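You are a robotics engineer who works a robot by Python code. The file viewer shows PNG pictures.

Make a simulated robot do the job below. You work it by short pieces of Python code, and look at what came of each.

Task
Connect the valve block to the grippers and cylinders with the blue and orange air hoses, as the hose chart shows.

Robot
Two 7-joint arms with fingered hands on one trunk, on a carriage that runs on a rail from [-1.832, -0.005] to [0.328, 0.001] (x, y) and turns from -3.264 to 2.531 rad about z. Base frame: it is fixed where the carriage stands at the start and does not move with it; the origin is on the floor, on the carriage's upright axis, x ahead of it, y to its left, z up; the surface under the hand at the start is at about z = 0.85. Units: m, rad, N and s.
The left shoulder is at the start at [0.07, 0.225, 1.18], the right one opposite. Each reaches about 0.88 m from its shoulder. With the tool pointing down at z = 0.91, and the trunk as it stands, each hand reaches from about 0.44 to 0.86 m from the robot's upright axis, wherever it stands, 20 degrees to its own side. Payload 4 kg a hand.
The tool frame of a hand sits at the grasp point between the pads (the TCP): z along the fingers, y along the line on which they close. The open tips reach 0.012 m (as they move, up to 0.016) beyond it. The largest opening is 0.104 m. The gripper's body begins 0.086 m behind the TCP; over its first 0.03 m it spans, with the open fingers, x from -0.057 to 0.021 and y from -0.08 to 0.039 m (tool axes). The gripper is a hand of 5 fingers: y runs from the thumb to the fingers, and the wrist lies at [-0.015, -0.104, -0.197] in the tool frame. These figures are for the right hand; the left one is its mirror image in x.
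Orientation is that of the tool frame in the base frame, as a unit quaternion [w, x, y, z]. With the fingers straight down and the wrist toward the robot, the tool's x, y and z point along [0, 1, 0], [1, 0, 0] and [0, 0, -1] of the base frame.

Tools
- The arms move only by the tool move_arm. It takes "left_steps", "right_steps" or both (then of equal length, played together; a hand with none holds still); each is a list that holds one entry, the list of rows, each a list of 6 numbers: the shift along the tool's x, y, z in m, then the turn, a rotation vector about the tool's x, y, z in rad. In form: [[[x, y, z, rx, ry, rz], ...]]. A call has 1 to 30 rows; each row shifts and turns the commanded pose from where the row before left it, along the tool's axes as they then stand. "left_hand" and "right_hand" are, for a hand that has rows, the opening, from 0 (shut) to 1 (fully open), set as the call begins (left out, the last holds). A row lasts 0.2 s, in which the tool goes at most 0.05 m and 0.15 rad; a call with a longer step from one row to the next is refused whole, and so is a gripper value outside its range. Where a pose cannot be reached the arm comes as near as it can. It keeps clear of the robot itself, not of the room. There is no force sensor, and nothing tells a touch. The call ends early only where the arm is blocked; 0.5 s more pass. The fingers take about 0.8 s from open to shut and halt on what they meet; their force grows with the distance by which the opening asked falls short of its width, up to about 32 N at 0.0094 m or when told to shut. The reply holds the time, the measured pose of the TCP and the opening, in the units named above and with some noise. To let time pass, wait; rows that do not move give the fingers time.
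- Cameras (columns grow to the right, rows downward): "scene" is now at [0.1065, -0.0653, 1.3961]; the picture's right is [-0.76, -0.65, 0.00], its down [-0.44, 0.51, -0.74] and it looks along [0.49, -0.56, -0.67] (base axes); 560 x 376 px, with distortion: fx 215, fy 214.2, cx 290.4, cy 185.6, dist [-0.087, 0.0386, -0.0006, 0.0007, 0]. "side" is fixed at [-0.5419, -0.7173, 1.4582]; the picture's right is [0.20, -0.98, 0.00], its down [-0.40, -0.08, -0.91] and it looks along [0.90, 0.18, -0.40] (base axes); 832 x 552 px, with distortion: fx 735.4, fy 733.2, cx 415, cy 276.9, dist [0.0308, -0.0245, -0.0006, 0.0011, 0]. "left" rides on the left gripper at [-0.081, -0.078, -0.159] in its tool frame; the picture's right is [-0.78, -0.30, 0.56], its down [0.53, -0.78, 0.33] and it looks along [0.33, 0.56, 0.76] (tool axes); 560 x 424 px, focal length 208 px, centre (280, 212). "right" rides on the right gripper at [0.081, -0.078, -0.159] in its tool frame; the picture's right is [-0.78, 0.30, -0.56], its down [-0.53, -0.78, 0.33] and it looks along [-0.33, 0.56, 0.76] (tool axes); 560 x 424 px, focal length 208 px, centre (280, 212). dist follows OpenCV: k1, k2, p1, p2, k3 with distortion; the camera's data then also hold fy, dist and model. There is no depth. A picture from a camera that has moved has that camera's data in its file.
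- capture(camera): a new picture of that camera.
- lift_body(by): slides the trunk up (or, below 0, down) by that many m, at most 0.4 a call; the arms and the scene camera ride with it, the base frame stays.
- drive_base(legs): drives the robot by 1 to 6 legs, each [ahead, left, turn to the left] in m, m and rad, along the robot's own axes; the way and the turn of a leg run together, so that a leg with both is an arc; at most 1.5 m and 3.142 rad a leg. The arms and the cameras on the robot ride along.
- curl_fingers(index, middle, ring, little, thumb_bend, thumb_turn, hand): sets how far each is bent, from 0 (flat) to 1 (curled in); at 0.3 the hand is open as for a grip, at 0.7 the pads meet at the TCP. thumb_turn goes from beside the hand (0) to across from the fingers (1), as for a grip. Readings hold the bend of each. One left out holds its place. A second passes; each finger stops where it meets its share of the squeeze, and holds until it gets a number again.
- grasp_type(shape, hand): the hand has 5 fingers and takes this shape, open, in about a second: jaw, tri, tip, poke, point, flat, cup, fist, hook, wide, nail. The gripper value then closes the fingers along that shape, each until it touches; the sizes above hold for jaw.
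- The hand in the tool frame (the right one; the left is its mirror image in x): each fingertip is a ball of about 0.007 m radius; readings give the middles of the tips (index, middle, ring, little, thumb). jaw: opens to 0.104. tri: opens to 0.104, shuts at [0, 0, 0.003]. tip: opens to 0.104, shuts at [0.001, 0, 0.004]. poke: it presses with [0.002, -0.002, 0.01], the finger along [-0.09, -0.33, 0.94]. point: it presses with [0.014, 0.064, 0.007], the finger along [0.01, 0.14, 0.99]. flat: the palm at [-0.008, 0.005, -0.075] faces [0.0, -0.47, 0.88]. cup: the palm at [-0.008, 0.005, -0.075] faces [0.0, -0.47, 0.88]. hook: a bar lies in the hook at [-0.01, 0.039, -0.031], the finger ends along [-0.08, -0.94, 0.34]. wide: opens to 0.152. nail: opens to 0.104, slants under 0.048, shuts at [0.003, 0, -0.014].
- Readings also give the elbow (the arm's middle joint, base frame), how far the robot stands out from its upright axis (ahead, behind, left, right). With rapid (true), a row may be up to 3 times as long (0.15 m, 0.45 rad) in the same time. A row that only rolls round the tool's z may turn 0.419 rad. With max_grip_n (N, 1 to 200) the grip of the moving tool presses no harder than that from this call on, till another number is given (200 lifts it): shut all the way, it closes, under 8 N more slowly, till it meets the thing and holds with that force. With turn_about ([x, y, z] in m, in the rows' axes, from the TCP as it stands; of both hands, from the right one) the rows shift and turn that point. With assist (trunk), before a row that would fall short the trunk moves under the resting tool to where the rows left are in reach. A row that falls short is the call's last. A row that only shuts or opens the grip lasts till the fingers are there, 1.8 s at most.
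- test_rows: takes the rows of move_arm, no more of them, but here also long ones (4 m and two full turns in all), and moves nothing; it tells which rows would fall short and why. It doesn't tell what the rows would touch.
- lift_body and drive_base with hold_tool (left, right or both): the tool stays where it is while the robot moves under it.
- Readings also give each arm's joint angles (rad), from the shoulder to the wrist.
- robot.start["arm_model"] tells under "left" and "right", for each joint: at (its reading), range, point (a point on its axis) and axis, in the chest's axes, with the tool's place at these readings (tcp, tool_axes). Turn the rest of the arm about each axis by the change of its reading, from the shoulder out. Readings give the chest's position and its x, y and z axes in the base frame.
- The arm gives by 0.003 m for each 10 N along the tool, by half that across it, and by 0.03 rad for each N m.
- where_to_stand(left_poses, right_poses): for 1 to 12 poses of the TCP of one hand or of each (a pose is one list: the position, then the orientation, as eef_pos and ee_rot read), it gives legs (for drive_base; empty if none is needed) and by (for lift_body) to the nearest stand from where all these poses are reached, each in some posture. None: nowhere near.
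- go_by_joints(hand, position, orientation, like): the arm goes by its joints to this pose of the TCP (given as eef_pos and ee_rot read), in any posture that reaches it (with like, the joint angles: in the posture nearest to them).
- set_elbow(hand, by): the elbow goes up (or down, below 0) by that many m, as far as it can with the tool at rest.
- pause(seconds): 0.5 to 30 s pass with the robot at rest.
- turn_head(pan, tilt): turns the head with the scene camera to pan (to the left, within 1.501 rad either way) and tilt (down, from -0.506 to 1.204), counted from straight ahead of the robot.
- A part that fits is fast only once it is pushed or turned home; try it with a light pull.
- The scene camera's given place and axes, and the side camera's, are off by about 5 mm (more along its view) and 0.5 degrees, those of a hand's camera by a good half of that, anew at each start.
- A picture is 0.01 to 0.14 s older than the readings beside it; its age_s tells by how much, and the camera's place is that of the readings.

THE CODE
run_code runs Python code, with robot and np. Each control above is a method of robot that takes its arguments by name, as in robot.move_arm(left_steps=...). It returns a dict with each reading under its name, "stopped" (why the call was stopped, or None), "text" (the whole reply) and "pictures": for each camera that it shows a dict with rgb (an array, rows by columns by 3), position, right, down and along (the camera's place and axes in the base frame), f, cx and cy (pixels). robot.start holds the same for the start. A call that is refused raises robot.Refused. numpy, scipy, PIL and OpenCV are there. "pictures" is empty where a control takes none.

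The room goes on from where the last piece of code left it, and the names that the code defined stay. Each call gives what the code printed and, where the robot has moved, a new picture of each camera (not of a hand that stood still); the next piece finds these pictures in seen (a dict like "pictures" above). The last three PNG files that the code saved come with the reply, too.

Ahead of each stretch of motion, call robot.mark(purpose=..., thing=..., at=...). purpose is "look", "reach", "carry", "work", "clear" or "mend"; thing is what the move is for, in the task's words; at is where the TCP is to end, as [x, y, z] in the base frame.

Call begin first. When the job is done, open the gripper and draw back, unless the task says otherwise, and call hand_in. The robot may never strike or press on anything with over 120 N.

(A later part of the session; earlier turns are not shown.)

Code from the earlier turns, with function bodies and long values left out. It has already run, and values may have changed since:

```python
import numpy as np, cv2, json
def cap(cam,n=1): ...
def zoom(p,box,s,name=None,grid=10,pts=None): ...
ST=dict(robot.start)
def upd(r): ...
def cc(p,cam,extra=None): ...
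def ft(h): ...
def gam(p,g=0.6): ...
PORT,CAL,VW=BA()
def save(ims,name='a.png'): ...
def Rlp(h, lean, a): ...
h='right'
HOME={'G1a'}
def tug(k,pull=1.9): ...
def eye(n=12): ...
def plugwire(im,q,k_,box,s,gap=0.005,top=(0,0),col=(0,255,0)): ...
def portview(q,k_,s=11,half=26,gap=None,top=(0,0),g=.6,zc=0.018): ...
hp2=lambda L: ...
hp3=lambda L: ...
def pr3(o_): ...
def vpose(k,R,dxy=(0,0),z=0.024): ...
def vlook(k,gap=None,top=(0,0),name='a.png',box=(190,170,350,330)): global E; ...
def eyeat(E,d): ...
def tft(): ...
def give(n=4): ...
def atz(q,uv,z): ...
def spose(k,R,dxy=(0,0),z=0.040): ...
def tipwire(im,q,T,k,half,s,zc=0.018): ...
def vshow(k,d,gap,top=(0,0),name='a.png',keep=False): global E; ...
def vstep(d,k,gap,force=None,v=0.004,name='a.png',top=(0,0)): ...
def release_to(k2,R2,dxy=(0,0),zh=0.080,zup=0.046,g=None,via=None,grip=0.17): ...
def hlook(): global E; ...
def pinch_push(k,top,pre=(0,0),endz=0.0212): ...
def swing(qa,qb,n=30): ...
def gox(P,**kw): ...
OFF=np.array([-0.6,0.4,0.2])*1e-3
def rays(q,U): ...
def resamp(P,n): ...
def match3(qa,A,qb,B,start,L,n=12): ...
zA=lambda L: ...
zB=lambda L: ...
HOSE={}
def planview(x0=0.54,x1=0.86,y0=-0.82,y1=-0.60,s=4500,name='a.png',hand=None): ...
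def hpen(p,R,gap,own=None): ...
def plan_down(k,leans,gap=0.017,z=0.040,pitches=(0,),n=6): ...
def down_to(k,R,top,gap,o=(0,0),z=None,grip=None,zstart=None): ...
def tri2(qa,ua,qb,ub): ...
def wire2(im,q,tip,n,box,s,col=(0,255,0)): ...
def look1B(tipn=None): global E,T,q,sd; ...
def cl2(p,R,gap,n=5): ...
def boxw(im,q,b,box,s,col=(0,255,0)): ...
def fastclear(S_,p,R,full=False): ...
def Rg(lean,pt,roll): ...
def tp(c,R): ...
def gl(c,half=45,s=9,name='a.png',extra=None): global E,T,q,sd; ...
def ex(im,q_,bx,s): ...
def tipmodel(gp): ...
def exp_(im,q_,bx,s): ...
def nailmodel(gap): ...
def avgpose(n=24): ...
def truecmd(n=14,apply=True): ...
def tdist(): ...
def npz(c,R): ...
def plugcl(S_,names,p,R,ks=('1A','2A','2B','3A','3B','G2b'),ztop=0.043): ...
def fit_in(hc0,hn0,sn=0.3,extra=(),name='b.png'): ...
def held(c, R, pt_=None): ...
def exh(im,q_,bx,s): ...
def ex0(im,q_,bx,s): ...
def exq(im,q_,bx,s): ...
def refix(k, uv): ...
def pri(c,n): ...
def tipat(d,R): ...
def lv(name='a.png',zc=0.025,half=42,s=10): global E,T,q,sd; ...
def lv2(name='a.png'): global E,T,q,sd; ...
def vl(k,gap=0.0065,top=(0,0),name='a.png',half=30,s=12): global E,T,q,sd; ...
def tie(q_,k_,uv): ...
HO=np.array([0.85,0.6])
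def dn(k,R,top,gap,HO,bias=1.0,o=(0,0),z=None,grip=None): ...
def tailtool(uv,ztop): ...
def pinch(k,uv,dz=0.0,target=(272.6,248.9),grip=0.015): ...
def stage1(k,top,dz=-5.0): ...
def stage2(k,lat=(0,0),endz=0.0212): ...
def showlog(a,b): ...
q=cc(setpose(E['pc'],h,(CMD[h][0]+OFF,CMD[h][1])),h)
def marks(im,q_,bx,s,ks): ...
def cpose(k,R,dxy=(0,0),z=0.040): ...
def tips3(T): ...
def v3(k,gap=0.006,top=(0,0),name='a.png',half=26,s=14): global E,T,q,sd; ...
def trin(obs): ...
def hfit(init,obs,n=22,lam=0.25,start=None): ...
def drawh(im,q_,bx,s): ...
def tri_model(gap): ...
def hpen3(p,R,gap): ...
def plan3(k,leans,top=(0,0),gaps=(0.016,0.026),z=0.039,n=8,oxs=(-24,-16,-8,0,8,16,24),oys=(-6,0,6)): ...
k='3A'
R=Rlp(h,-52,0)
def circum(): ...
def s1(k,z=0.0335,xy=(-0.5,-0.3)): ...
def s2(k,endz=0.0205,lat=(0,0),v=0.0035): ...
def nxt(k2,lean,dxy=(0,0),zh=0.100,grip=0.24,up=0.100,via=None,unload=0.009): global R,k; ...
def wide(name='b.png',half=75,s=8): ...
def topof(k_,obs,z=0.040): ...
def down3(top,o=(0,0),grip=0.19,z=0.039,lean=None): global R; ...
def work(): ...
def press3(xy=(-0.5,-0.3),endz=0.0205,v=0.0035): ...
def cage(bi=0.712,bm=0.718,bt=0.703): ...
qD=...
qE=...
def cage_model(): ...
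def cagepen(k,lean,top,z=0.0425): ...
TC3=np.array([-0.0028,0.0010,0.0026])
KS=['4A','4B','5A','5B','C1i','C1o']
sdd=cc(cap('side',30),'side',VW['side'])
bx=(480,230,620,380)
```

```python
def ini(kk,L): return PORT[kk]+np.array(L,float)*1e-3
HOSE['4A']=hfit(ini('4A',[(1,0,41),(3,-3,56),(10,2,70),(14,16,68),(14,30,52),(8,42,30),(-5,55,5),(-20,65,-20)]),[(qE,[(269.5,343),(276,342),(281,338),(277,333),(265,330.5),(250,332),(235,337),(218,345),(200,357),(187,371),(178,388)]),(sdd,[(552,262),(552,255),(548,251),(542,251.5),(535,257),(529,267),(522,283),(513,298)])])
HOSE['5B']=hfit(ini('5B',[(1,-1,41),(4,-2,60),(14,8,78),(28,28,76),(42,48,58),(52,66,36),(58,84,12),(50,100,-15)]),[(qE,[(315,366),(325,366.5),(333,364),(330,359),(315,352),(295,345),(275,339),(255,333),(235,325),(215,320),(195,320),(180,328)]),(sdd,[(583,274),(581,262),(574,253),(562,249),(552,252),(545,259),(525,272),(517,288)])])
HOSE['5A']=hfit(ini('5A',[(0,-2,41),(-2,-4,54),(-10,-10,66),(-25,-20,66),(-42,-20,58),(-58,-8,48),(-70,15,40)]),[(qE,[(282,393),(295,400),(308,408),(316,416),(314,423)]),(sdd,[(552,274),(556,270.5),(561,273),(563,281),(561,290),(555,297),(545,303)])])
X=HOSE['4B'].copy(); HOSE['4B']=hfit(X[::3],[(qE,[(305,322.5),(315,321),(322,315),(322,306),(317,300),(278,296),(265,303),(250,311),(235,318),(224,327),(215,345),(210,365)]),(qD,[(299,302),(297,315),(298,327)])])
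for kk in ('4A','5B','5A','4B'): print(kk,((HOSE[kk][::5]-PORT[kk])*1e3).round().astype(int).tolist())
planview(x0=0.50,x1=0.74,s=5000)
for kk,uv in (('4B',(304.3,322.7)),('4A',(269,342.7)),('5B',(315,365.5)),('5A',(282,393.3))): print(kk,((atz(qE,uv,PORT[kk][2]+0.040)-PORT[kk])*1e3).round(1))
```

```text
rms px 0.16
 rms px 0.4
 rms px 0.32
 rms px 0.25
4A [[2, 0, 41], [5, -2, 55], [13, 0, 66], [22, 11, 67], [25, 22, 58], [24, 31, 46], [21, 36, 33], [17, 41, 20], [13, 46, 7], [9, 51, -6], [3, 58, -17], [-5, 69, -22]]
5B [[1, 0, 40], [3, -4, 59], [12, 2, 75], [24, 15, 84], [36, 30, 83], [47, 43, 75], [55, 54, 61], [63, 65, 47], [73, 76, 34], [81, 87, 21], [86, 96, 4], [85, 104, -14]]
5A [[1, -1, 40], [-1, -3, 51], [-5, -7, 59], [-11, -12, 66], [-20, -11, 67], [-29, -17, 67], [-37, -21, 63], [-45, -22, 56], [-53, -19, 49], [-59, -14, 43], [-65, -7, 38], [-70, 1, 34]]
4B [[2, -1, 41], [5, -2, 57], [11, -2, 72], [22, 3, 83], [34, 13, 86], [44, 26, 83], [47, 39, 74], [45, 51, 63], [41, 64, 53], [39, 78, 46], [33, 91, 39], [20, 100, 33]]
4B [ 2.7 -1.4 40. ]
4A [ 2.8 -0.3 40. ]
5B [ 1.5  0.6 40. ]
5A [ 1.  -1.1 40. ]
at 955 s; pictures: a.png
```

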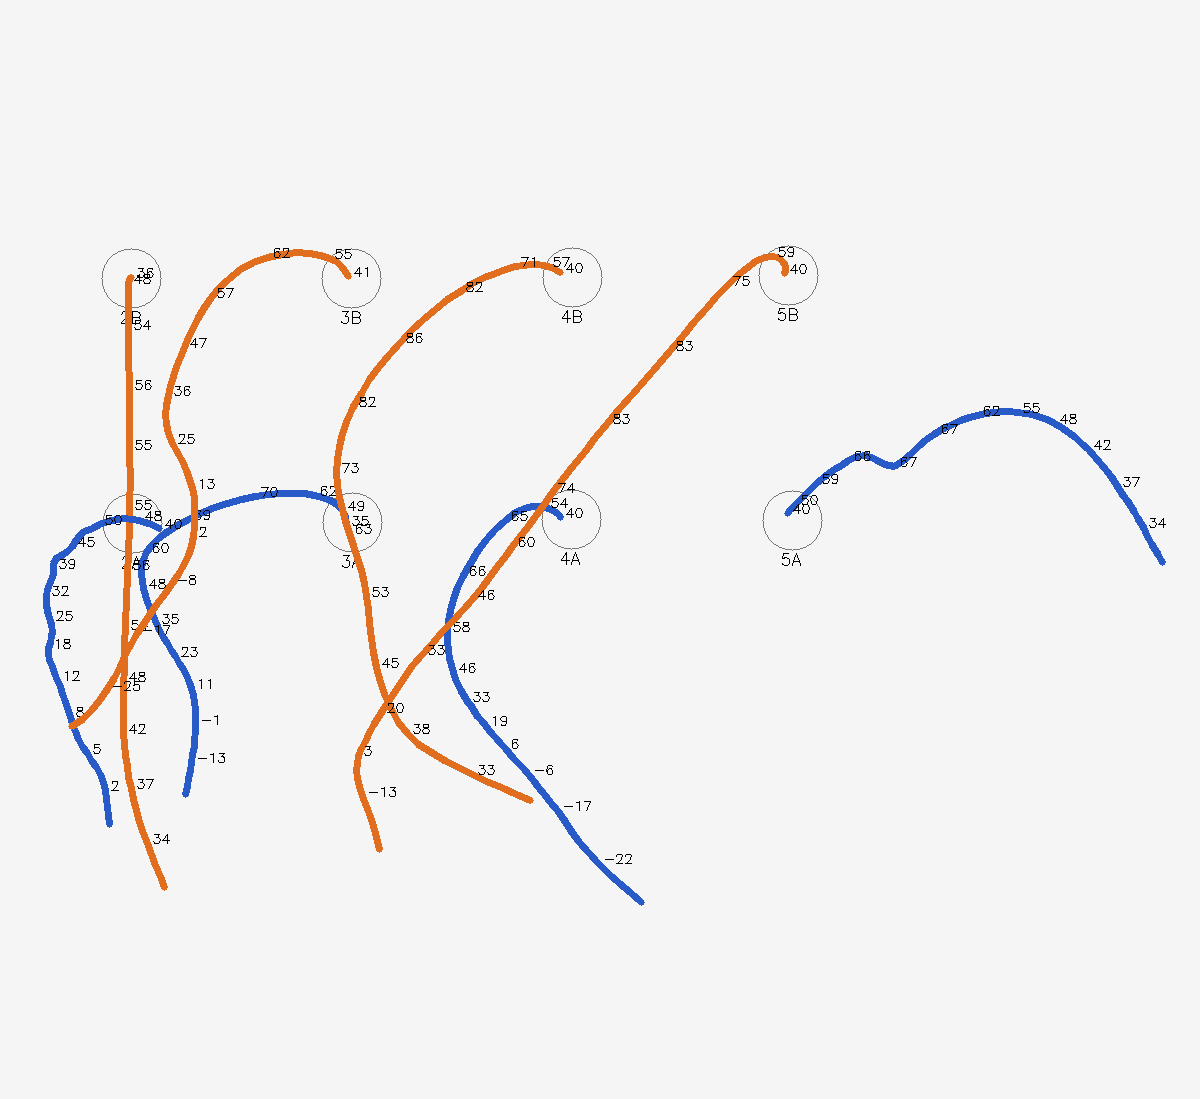

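```python
def plan4(k,leans,top=(0,0),gaps=(0.016,0.026),z=0.042,n=4,oxs=(-8,0,8),oys=(-5,0,5)):
    out=[]
    for lean in leans:
        R_=Rlp(h,lean,0); ux=R_[:2,0]; uy=R_[:2,1]; cp=cagepen(k,lean,top); cp2=cagepen(k,lean,(0,0),0.031)
        cl=sum(max(0,v[0]) for v in cp.values()); cu=sum(max(0,v[1]) for v in cp2.values()); best=[]
        for gap in gaps:
          for ox in oxs:
            for oy in oys:
                o=ux*ox+uy*oy
                rs=[hpen3(cpose(k,R_,np.array(top)+o,zz)+OFF,R_,gap) for zz in np.arange(0.105,z+0.008,-0.005)]; a=max(rs,key=lambda r:r[0])
                rs2=[hpen3(cpose(k,R_,np.array(top)+o*f_,z+0.008*f_)+OFF,R_,gap) for f_ in (1,0.5,0)]; sw=max(r[0] for r in rs2)
                best.append((round(float(max(0,a[0]+3)*2+max(0,sw)*0.5+cu*0.25+cl*0.6+np.hypot(ox,oy)*0.08+gap*60),1),lean,gap,(ox,oy),round(float(a[0]),1),(a[1][0],str(a[1][1])),'cage',round(cl,1),'upper',round(cu,1)))
        out.append(min(best))
    for o in sorted(out)[:n]: print('  ',o)
for kk,tp_ in (('4A',(1.5,0)),('4B',(1.5,-1)),('5B',(0.5,0.5)),('5A',(0,-1))):
    print(kk); plan4(kk,[-45,-30,-15,0,15,30,45,60,75],top=tp_)
```

```text
4A
   (3.2, 30, 0.026, (0, 5), -6.3, ('5B', 'mid'), 'cage', 0, 'upper', 4.9)
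   (4.0, 60, 0.026, (0, 5), -3.6, ('4B', 'index'), 'cage', 0.4, 'upper', 7.3)
   (4.1, 45, 0.016, (8, 5), -3.0, ('4B', 'index'), 'cage', 0, 'upper', 9.2)
   (5.8, 15, 0.026, (8, 0), -2.4, ('5B', 'mid'), 'cage', 0, 'upper', 9.3)
4B
   (2.6, 0, 0.016, (0, 0), -4.7, ('4B', 'index'), 'cage', 0, 'upper', 6.5)
   (2.7, -30, 0.016, (0, 0), -3.5, ('4B', 'thumb'), 'cage', 0, 'upper', 7.0)
   (2.8, -15, 0.016, (0, 0), -6.8, ('4B', 'index'), 'cage', 0, 'upper', 7.5)
   (3.4, 30, 0.016, (0, 5), -3.7, ('4B', 'index'), 'cage', 0, 'upper', 8.3)
5B
   (1.0, -15, 0.016, (0, 0), -3.3, ('5B', 'thumb'), 'cage', 0, 'upper', 0)
   (1.0, 0, 0.016, (0, 0), -4.0, ('5B', 'index'), 'cage', 0, 'upper', 0)
   (1.4, 15, 0.016, (0, 5), -6.0, ('5B', 'thumb'), 'cage', 0, 'upper', 0)
   (1.4, 30, 0.016, (0, 5), -5.8, ('5B', 'index'), 'cage', 0, 'upper', 0)
5A
   (1.6, 60, 0.016, (0, 0), -5.7, ('5A', 'mid'), 'cage', 0, 'upper', 2.4)
   (1.6, 75, 0.016, (0, 0), -6.5, ('5A', 'mid'), 'cage', 0, 'upper', 2.5)
   (1.9, 45, 0.016, (0, 0), -4.5, ('5A', 'mid'), 'cage', 0, 'upper', 3.7)
   (2.2, 15, 0.016, (0, 5), -3.6, ('5B', 'index'), 'cage', 0, 'upper', 3.2)
at 955 s; pictures: none, as the robot has not moved
```

```python
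if nxt('4A',30,(3,-4),zh=0.102,grip=0.28,up=0.102,unload=0.009): v3(k,0.006,(1.5,0)); wide(); qG=q
```

```text
9 rows; clear (0.0604, 'V', 'index')
 give [-0.3 -1.1 -0.9] tips [[23.0, -16.7, 99.9], [9.4, -25.0, 99.8], [-6.5, 17.8, 101.0]]
at 957 s; pictures: scene, right, side, a.png, b.png
```

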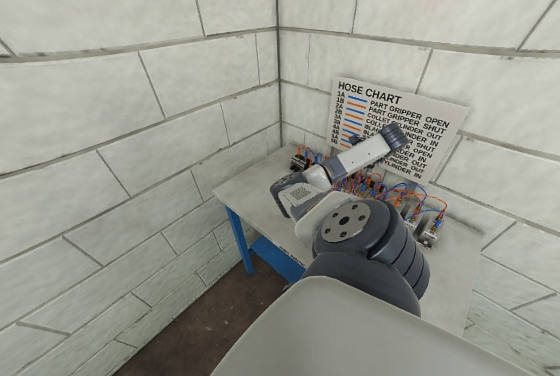

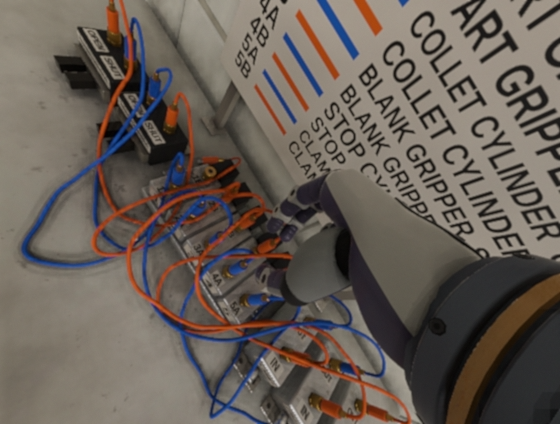

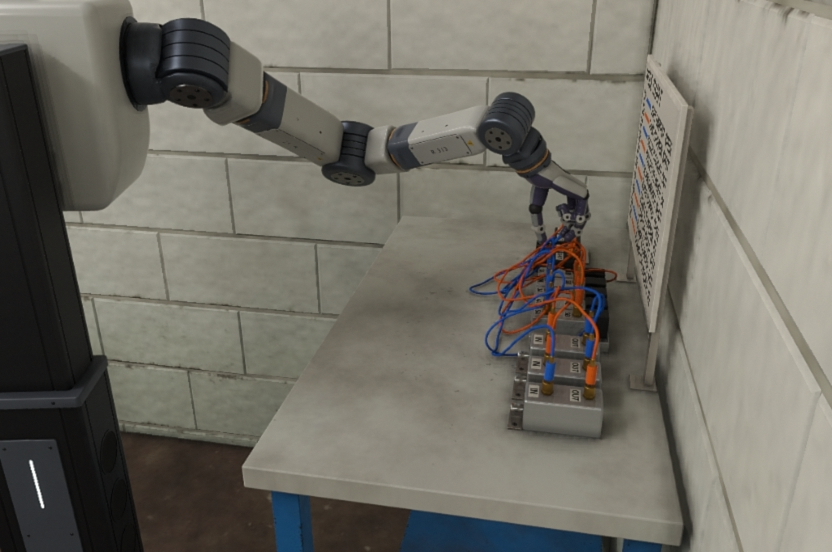

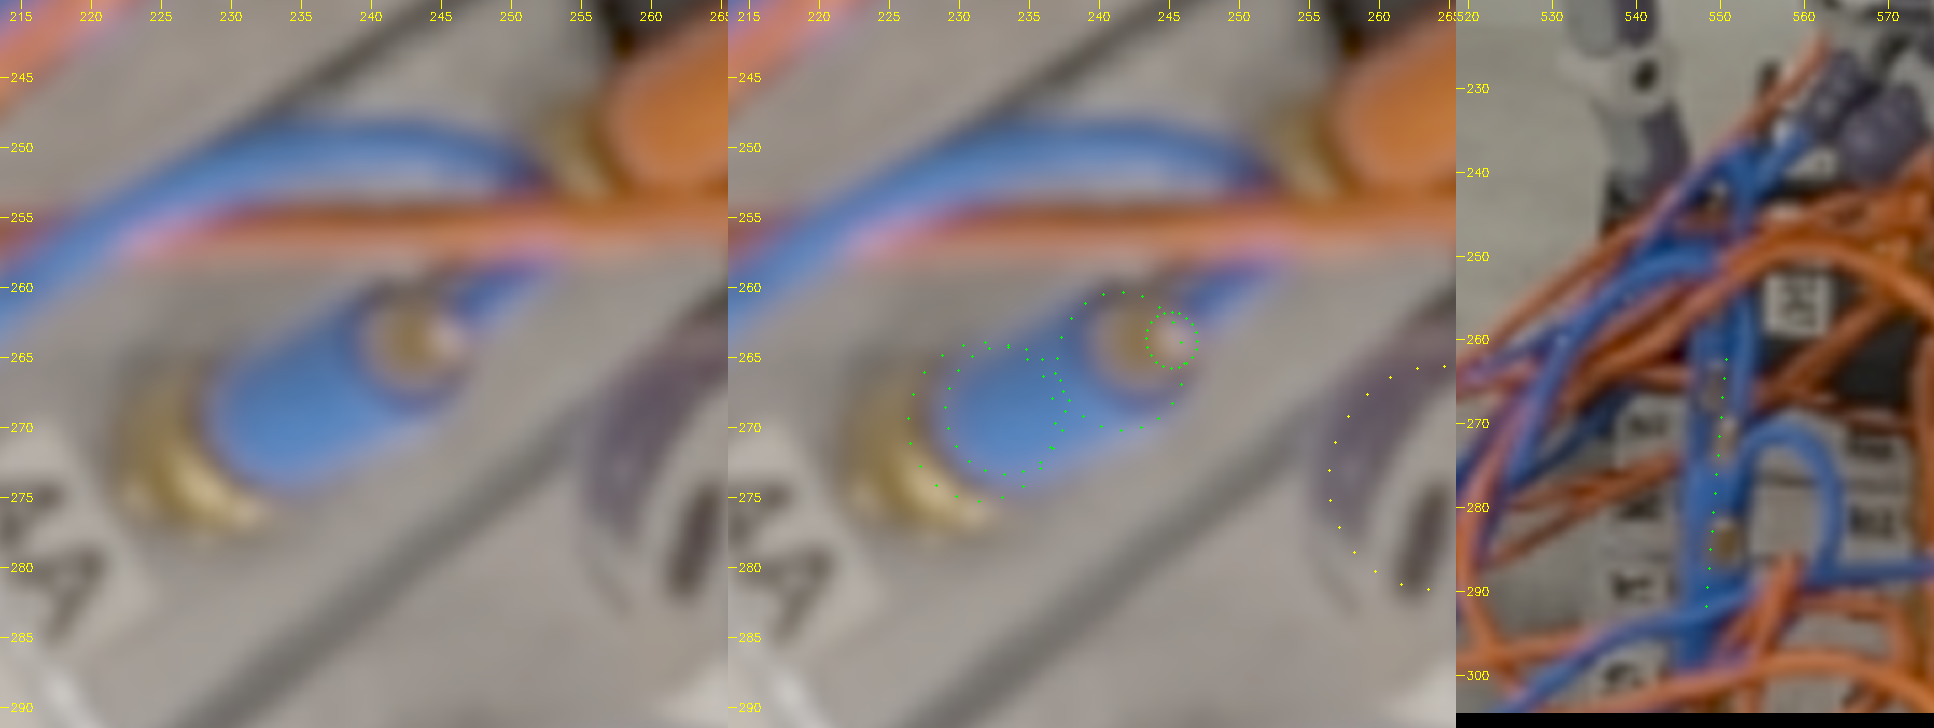

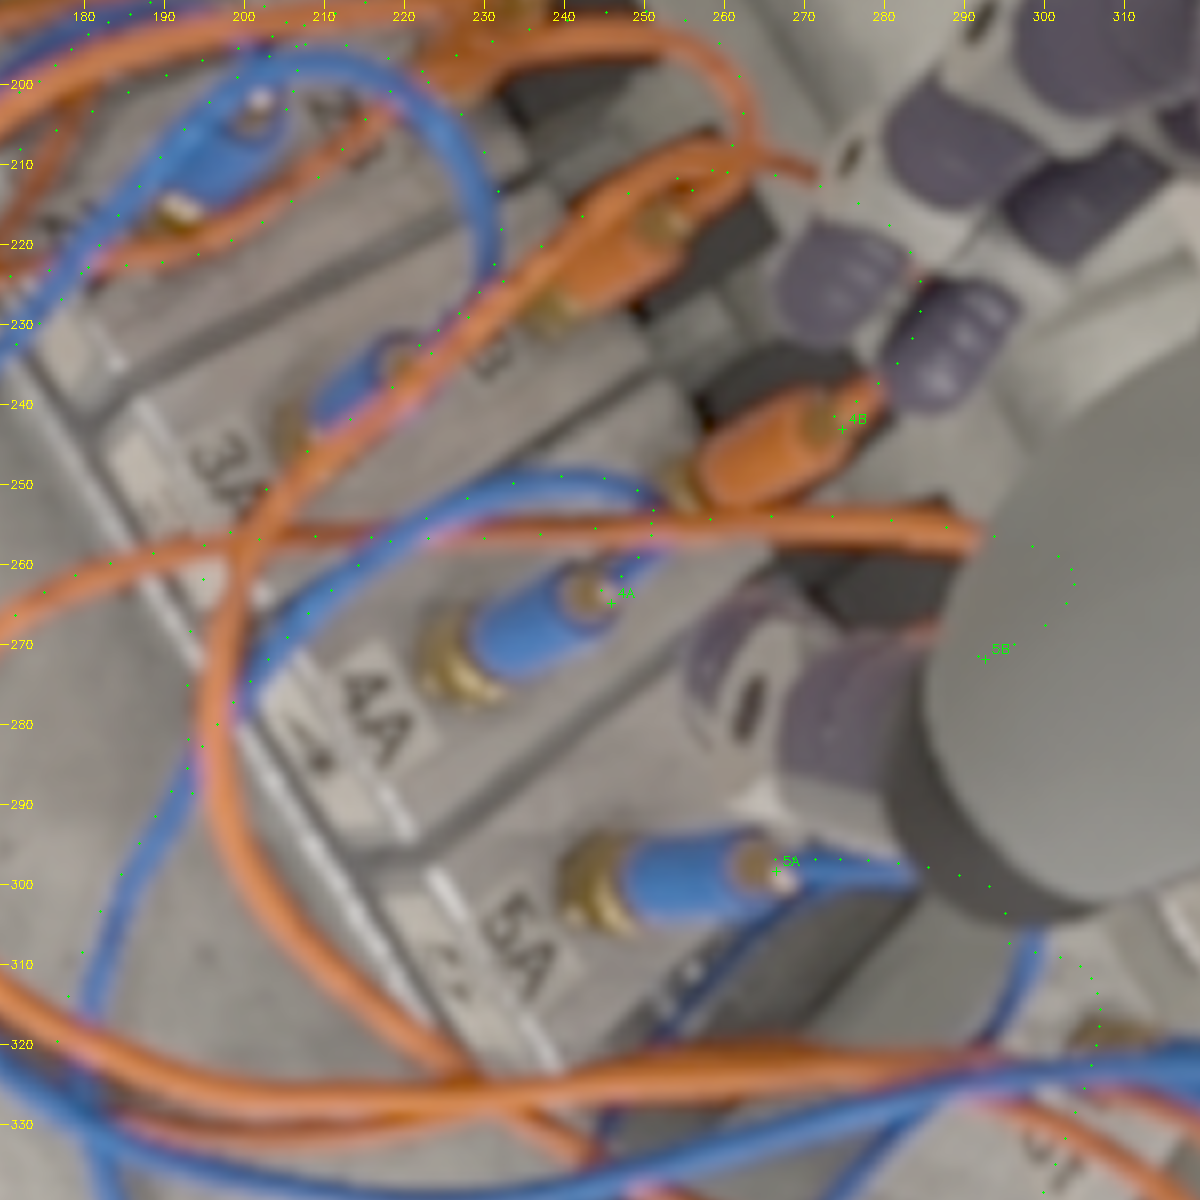

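```python
def cage(bi=0.713,bm=0.719,bt=0.704):
    r=upd(robot.curl_fingers(index=bi,middle=bm,thumb_bend=bt,hand='right')); ft(h); return circum()
def seatA(top,o=(0,0),grip=0.17,lean=None,xy=(-0.3,-0.2),z=0.0425):
    if not down3(top,o=o,grip=grip,z=z,lean=lean): return
    g=give(0)[0]; print(g.round(1))
    if np.abs(g).max()>2.2: print('load while open'); v3(k,0.006,top); return
    v3(k,0.006,top,name='b.png'); work(); c=cage()
    f=np.array(ST[h+'_fingertips'])[0,:2]*1e3
    if np.linalg.norm(f-c)>10.3: print('cage wide'); v3(k,0.006,top); return
    s1(k,z=0.0340,xy=xy); v3(k,0.006,(0,0)); c=circum(); e=R[:2,:2]@(c-TC3[:2]*1e3)+give(0)[0][:2]*0.5+np.array(xy)+HO*0.5; print(' cage off axis',e.round(1))
seatA((1.8,-1.2),o=(0,4),grip=0.26)
```

```text
[ 0.  -1.2 -0.1]
 give [ 0.  -1.2 -0.1] tips [[20.7, -12.4, 40.9], [6.8, -22.2, 40.7], [-7.6, 18.8, 41.8]]
 tips idx [5.9 3.8 1.8] mid [-11.1   4.8   3. ] thumb [ 1.  -9.   3.1] bend [0.72, 0.71, 0.95, 0.96, 0.69, 1.0]
 cage centre [-2.9 -0.2] R 9.6 z [1.8 3.  3.1]
 tips idx [5.8 3.7 2.3] mid [-10.9  -0.9   2.3] thumb [ -0.8 -10.5   2.2] bend [0.71, 0.72, 0.95, 0.96, 0.67, 1.0]
 cage centre [-1.8 -1.4] R 9.1 z [2.3 2.3 2.2]
 tips z 37.7  ~12 N
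 give [-1.4 -0.3  3.7] tips [[7.8, 1.6, 38.0], [-9.0, -2.7, 38.0], [-5.0, 10.6, 38.1]]
 cage centre [-1.8 -1.4] R 9.1 z [2.3 2.3 2.2]
 cage off axis [-0.9  2.6]
at 963 s; pictures: scene, right, side, b.png, a.png
```

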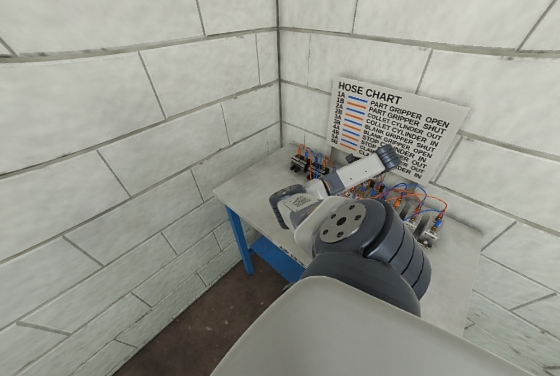

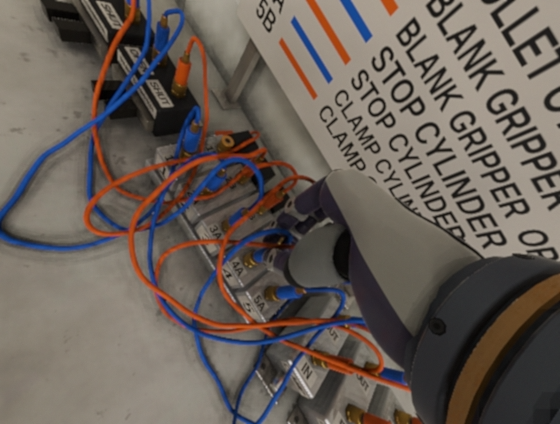

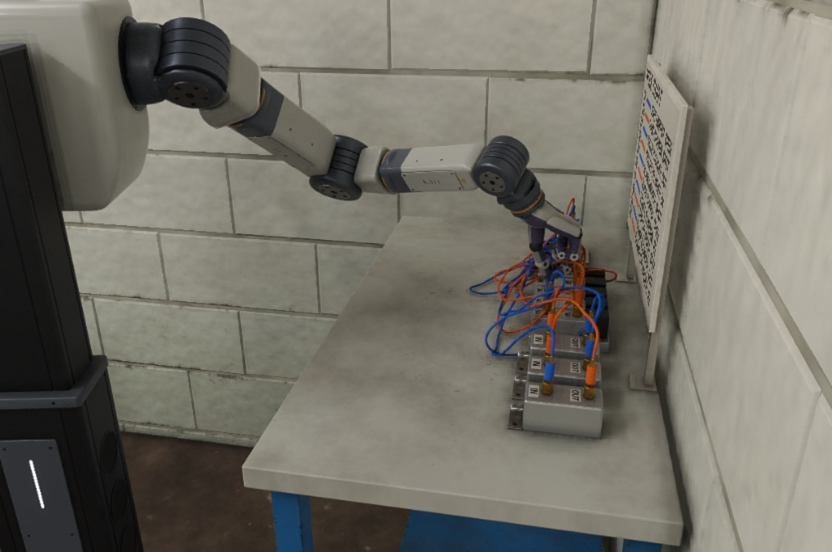

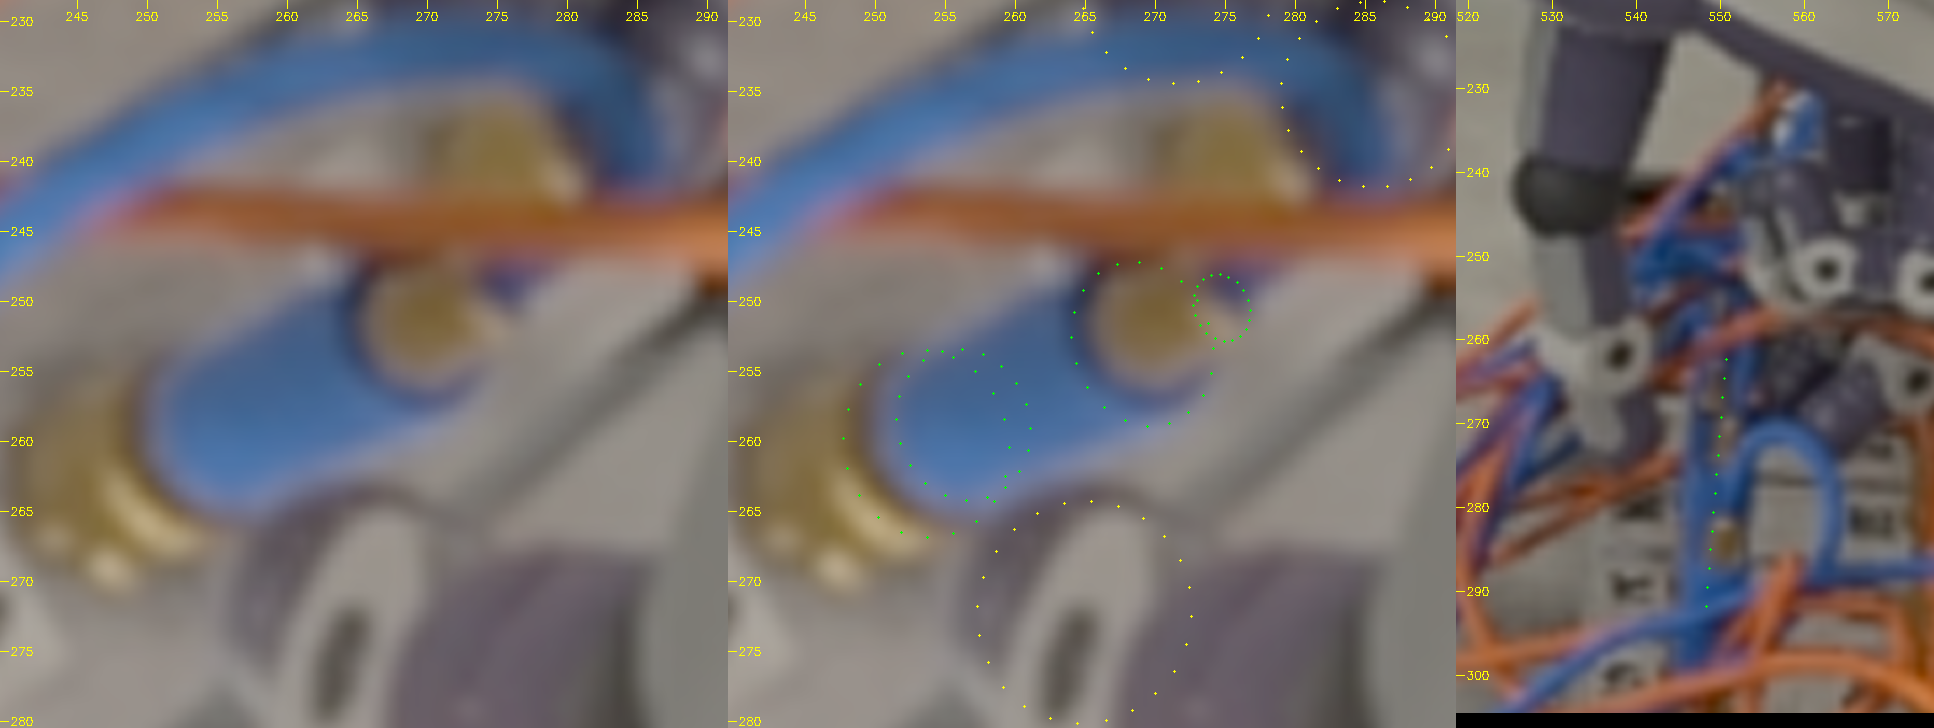

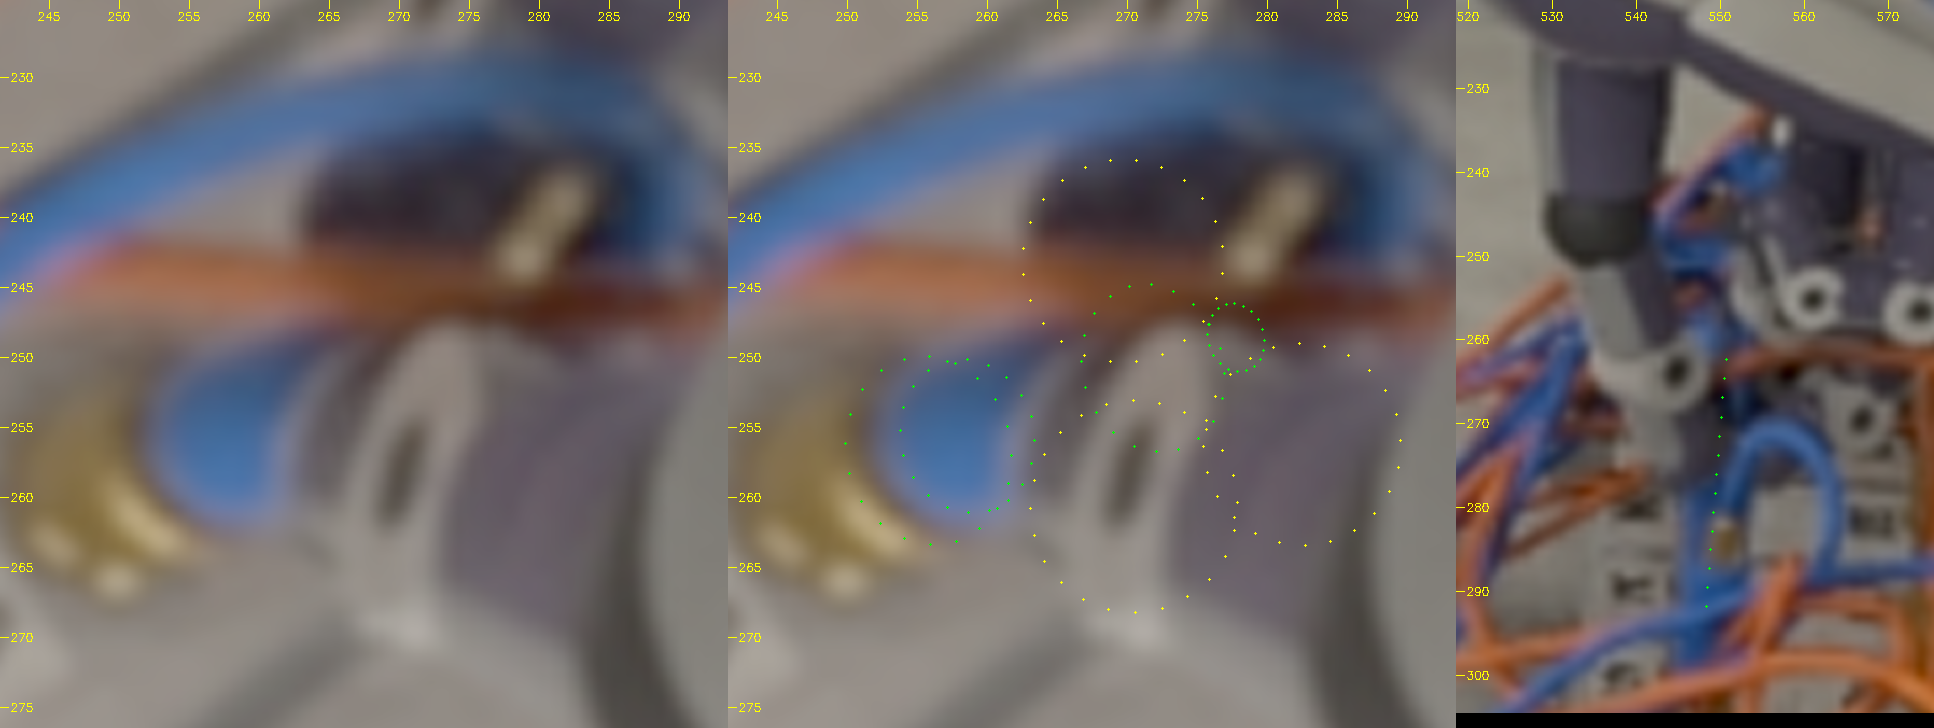

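```python
g=s2(k,lat=(0.4,-0.9),v=0.004,endz=0.0200); v3(k,0.0,(0,0))
```

```text
tips idx [5.3 5.  4.5] mid [-11.1   3.4   0.7] thumb [ 0.8 -8.4  2.8] bend [0.71, 0.72, 0.95, 0.96, 0.7, 1.0]
 cage centre [-2.5  0.2] R 9.2 z [4.5 0.7 2.8]
 tips z 31.9  ~40 N
 give [-1.2  0.6 11.9] tips [[8.5, -0.2, 30.0], [-6.5, -7.0, 33.8], [-2.1, 9.2, 31.7]]
at 964 s; pictures: scene, right, side, a.png
```

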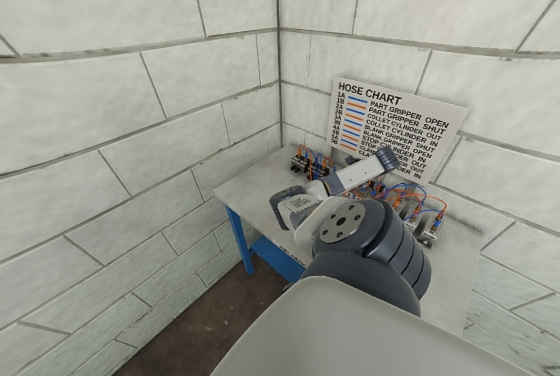

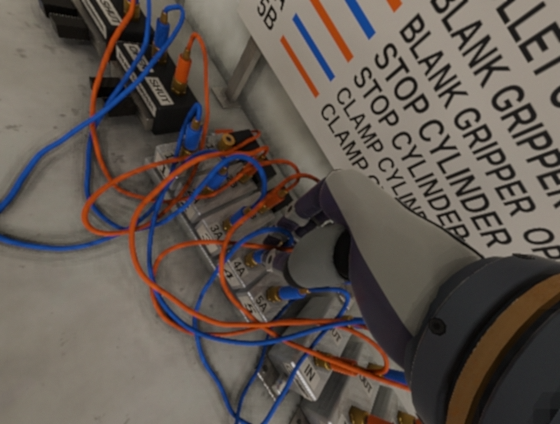

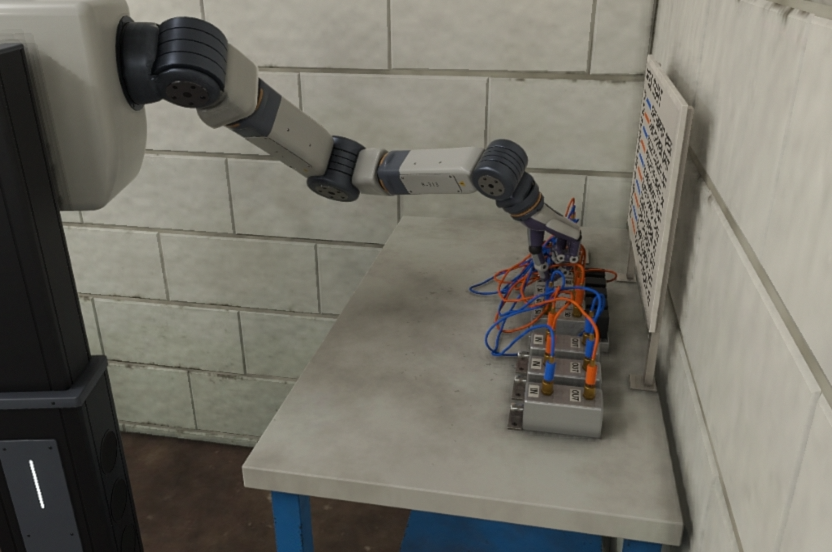

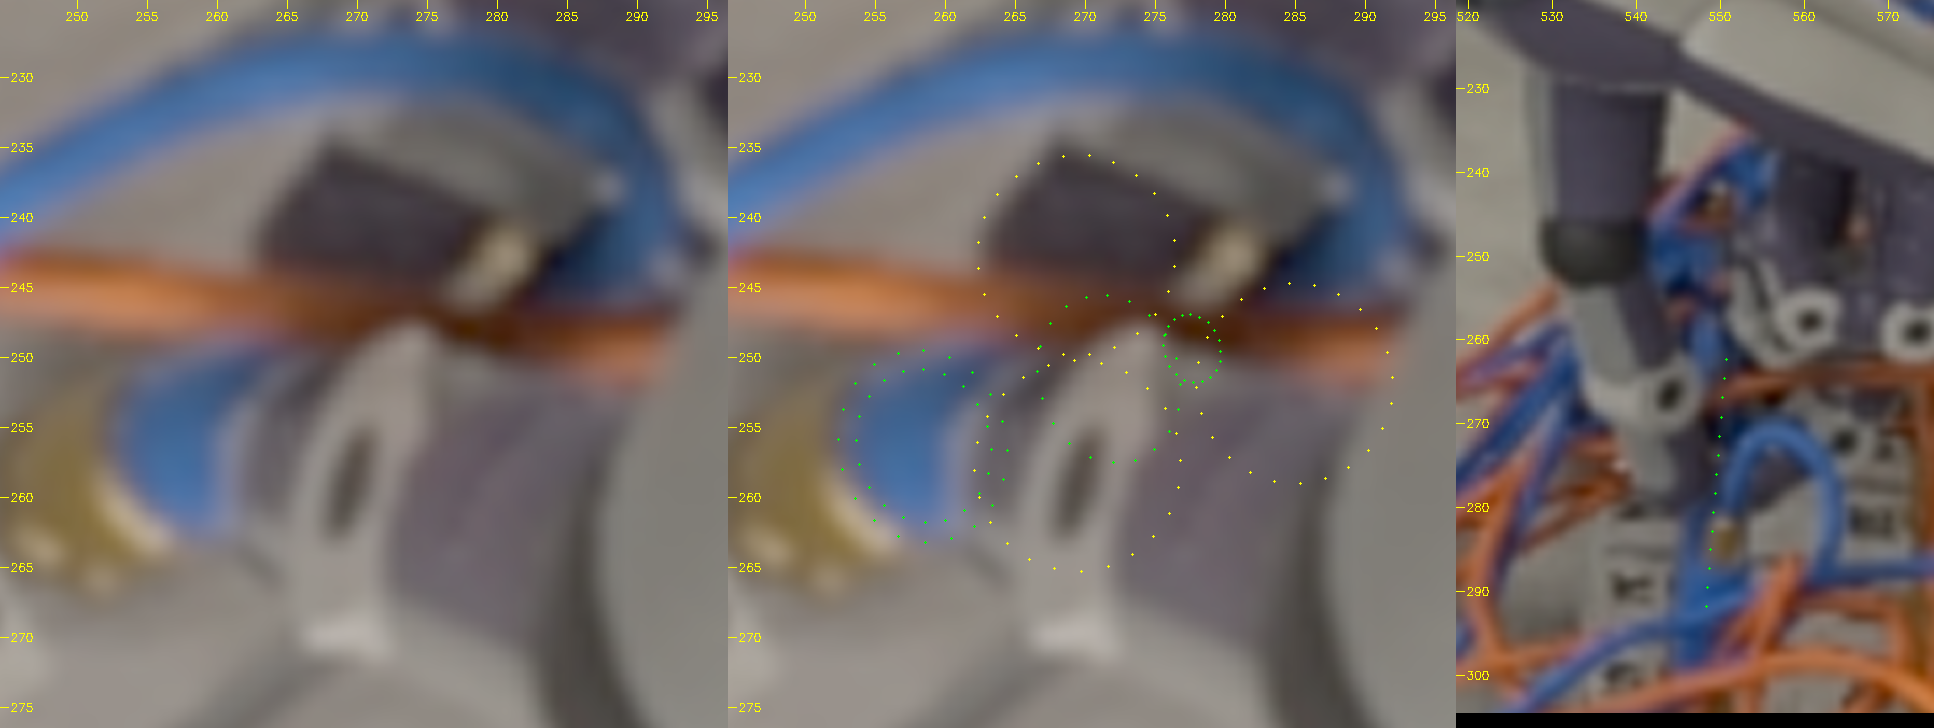

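```python
HOME.add('4A')
if nxt('4B',15,(2,-3),zh=0.102,grip=0.24,up=0.102,unload=0.011): v3(k,0.006,(1.5,-1)); wide(); qH=q; plan4('4B',[5,15,25],top=(1.5,-1),oxs=(-4,0,4),oys=(0,3,6))
```

```text
8 rows; clear (0.0385, 'chart', 'mid')
 give [ 0.4  0.8 -1. ] tips [[18.4, -18.4, 100.6], [1.9, -22.6, 101.0], [-0.8, 19.0, 101.7]]
   (2.5, 5, 0.016, (0, 0), -3.9, ('4B', 'index'), 'cage', 0, 'upper', 6.1)
   (3.4, 15, 0.016, (0, 3), -4.9, ('5B', 'thumb'), 'cage', 0, 'upper', 8.8)
   (3.6, 25, 0.016, (0, 3), -2.9, ('4B', 'index'), 'cage', 0, 'upper', 9.1)
at 967 s; pictures: scene, right, left, side, a.png, b.png
```

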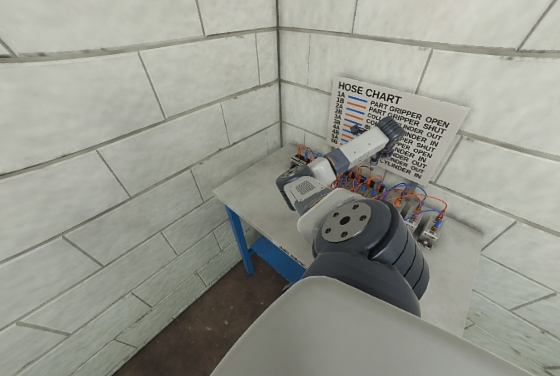

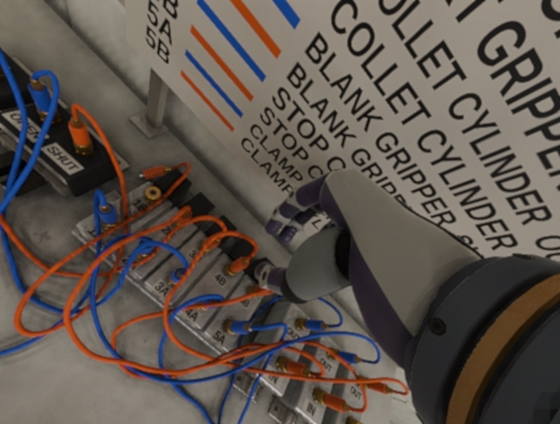

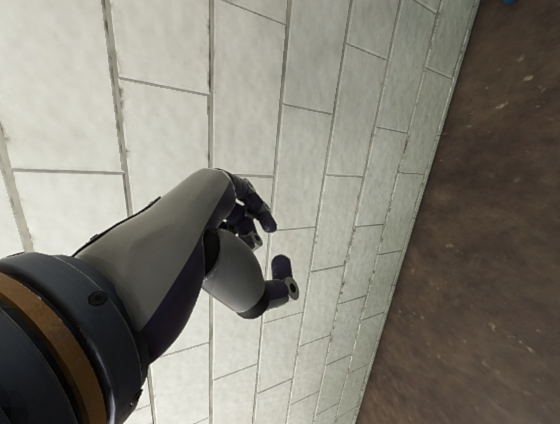

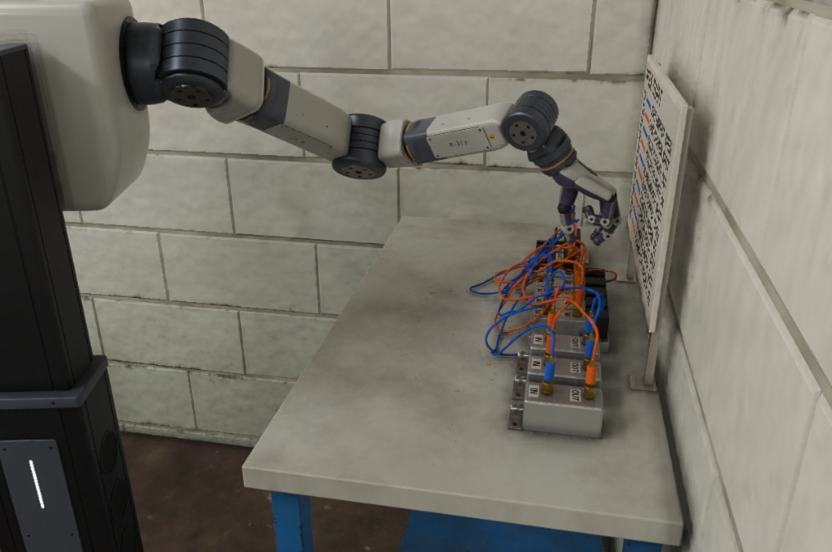

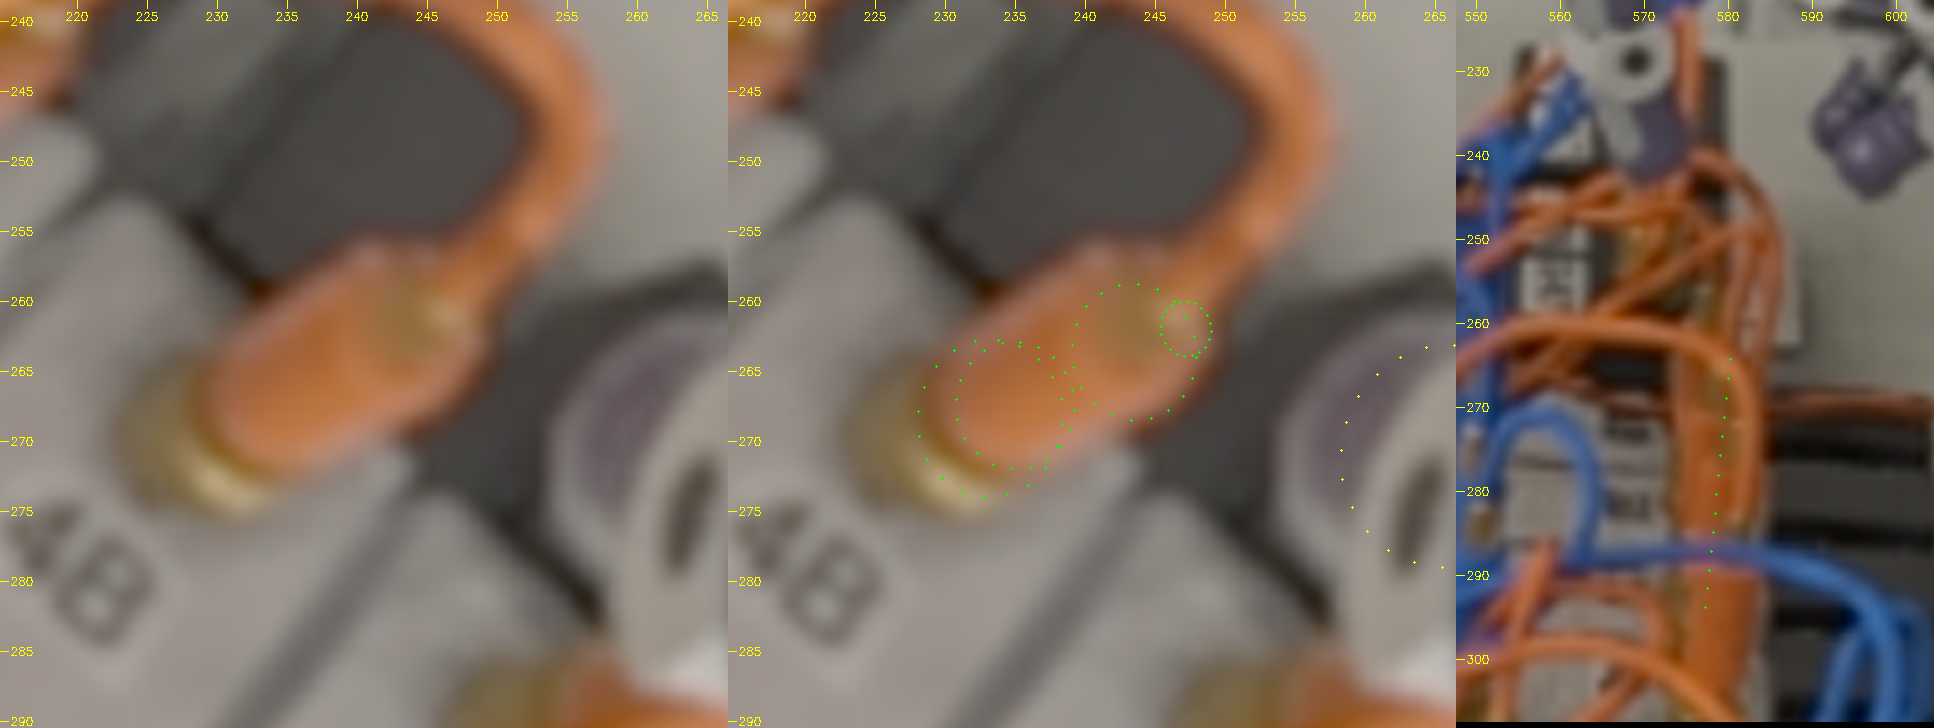

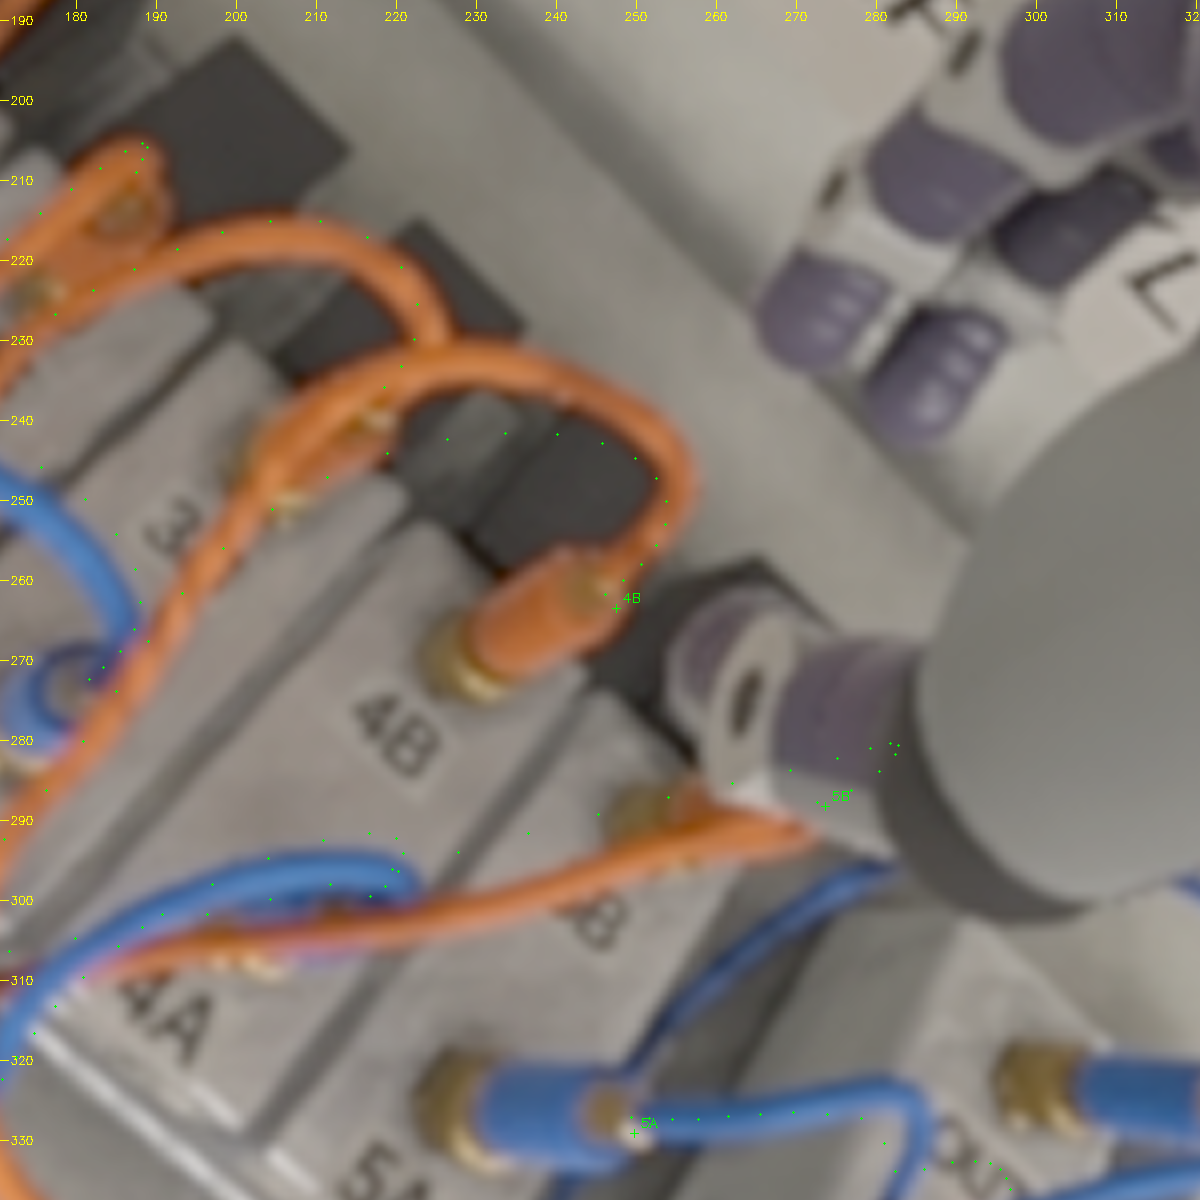

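```python
TC3=np.array([-0.0027,0.0006,0.0026])
seatA((2.0,-1.8),o=(0,2),grip=0.20,lean=-3)
```

```text
[ 0.6 -0.1 -1.9]
 give [ 0.6 -0.1 -1.9] tips [[11.2, -19.3, 40.2], [-5.3, -19.2, 40.1], [5.9, 16.3, 41.7]]
 tips idx [3.9 3.5 3.3] mid [-11.2   5.4   2.7] thumb [ 1.1 -8.4  3.1] bend [0.71, 0.71, 0.95, 0.96, 0.7, 1.0]
 cage centre [-4.3 -0.8] R 9.3 z [3.3 2.7 3.1]
 tips idx [6.  5.1 3.2] mid [-11.5   1.6   1. ] thumb [ -0.6 -11.1   3.8] bend [0.71, 0.72, 0.95, 0.96, 0.7, 1.0]
 cage centre [-1.9 -1.1] R 10.0 z [3.2 1.  3.8]
 tips z 37.4  ~11 N
 give [0.1 0.  3.4] tips [[8.2, -5.1, 36.8], [-9.1, -0.7, 39.0], [2.4, 11.4, 36.2]]
 cage centre [-1.9 -1.1] R 10.0 z [3.2 1.  3.8]
 cage off axis [1.1 1.8]
at 972 s; pictures: scene, right, side, b.png, a.png
```

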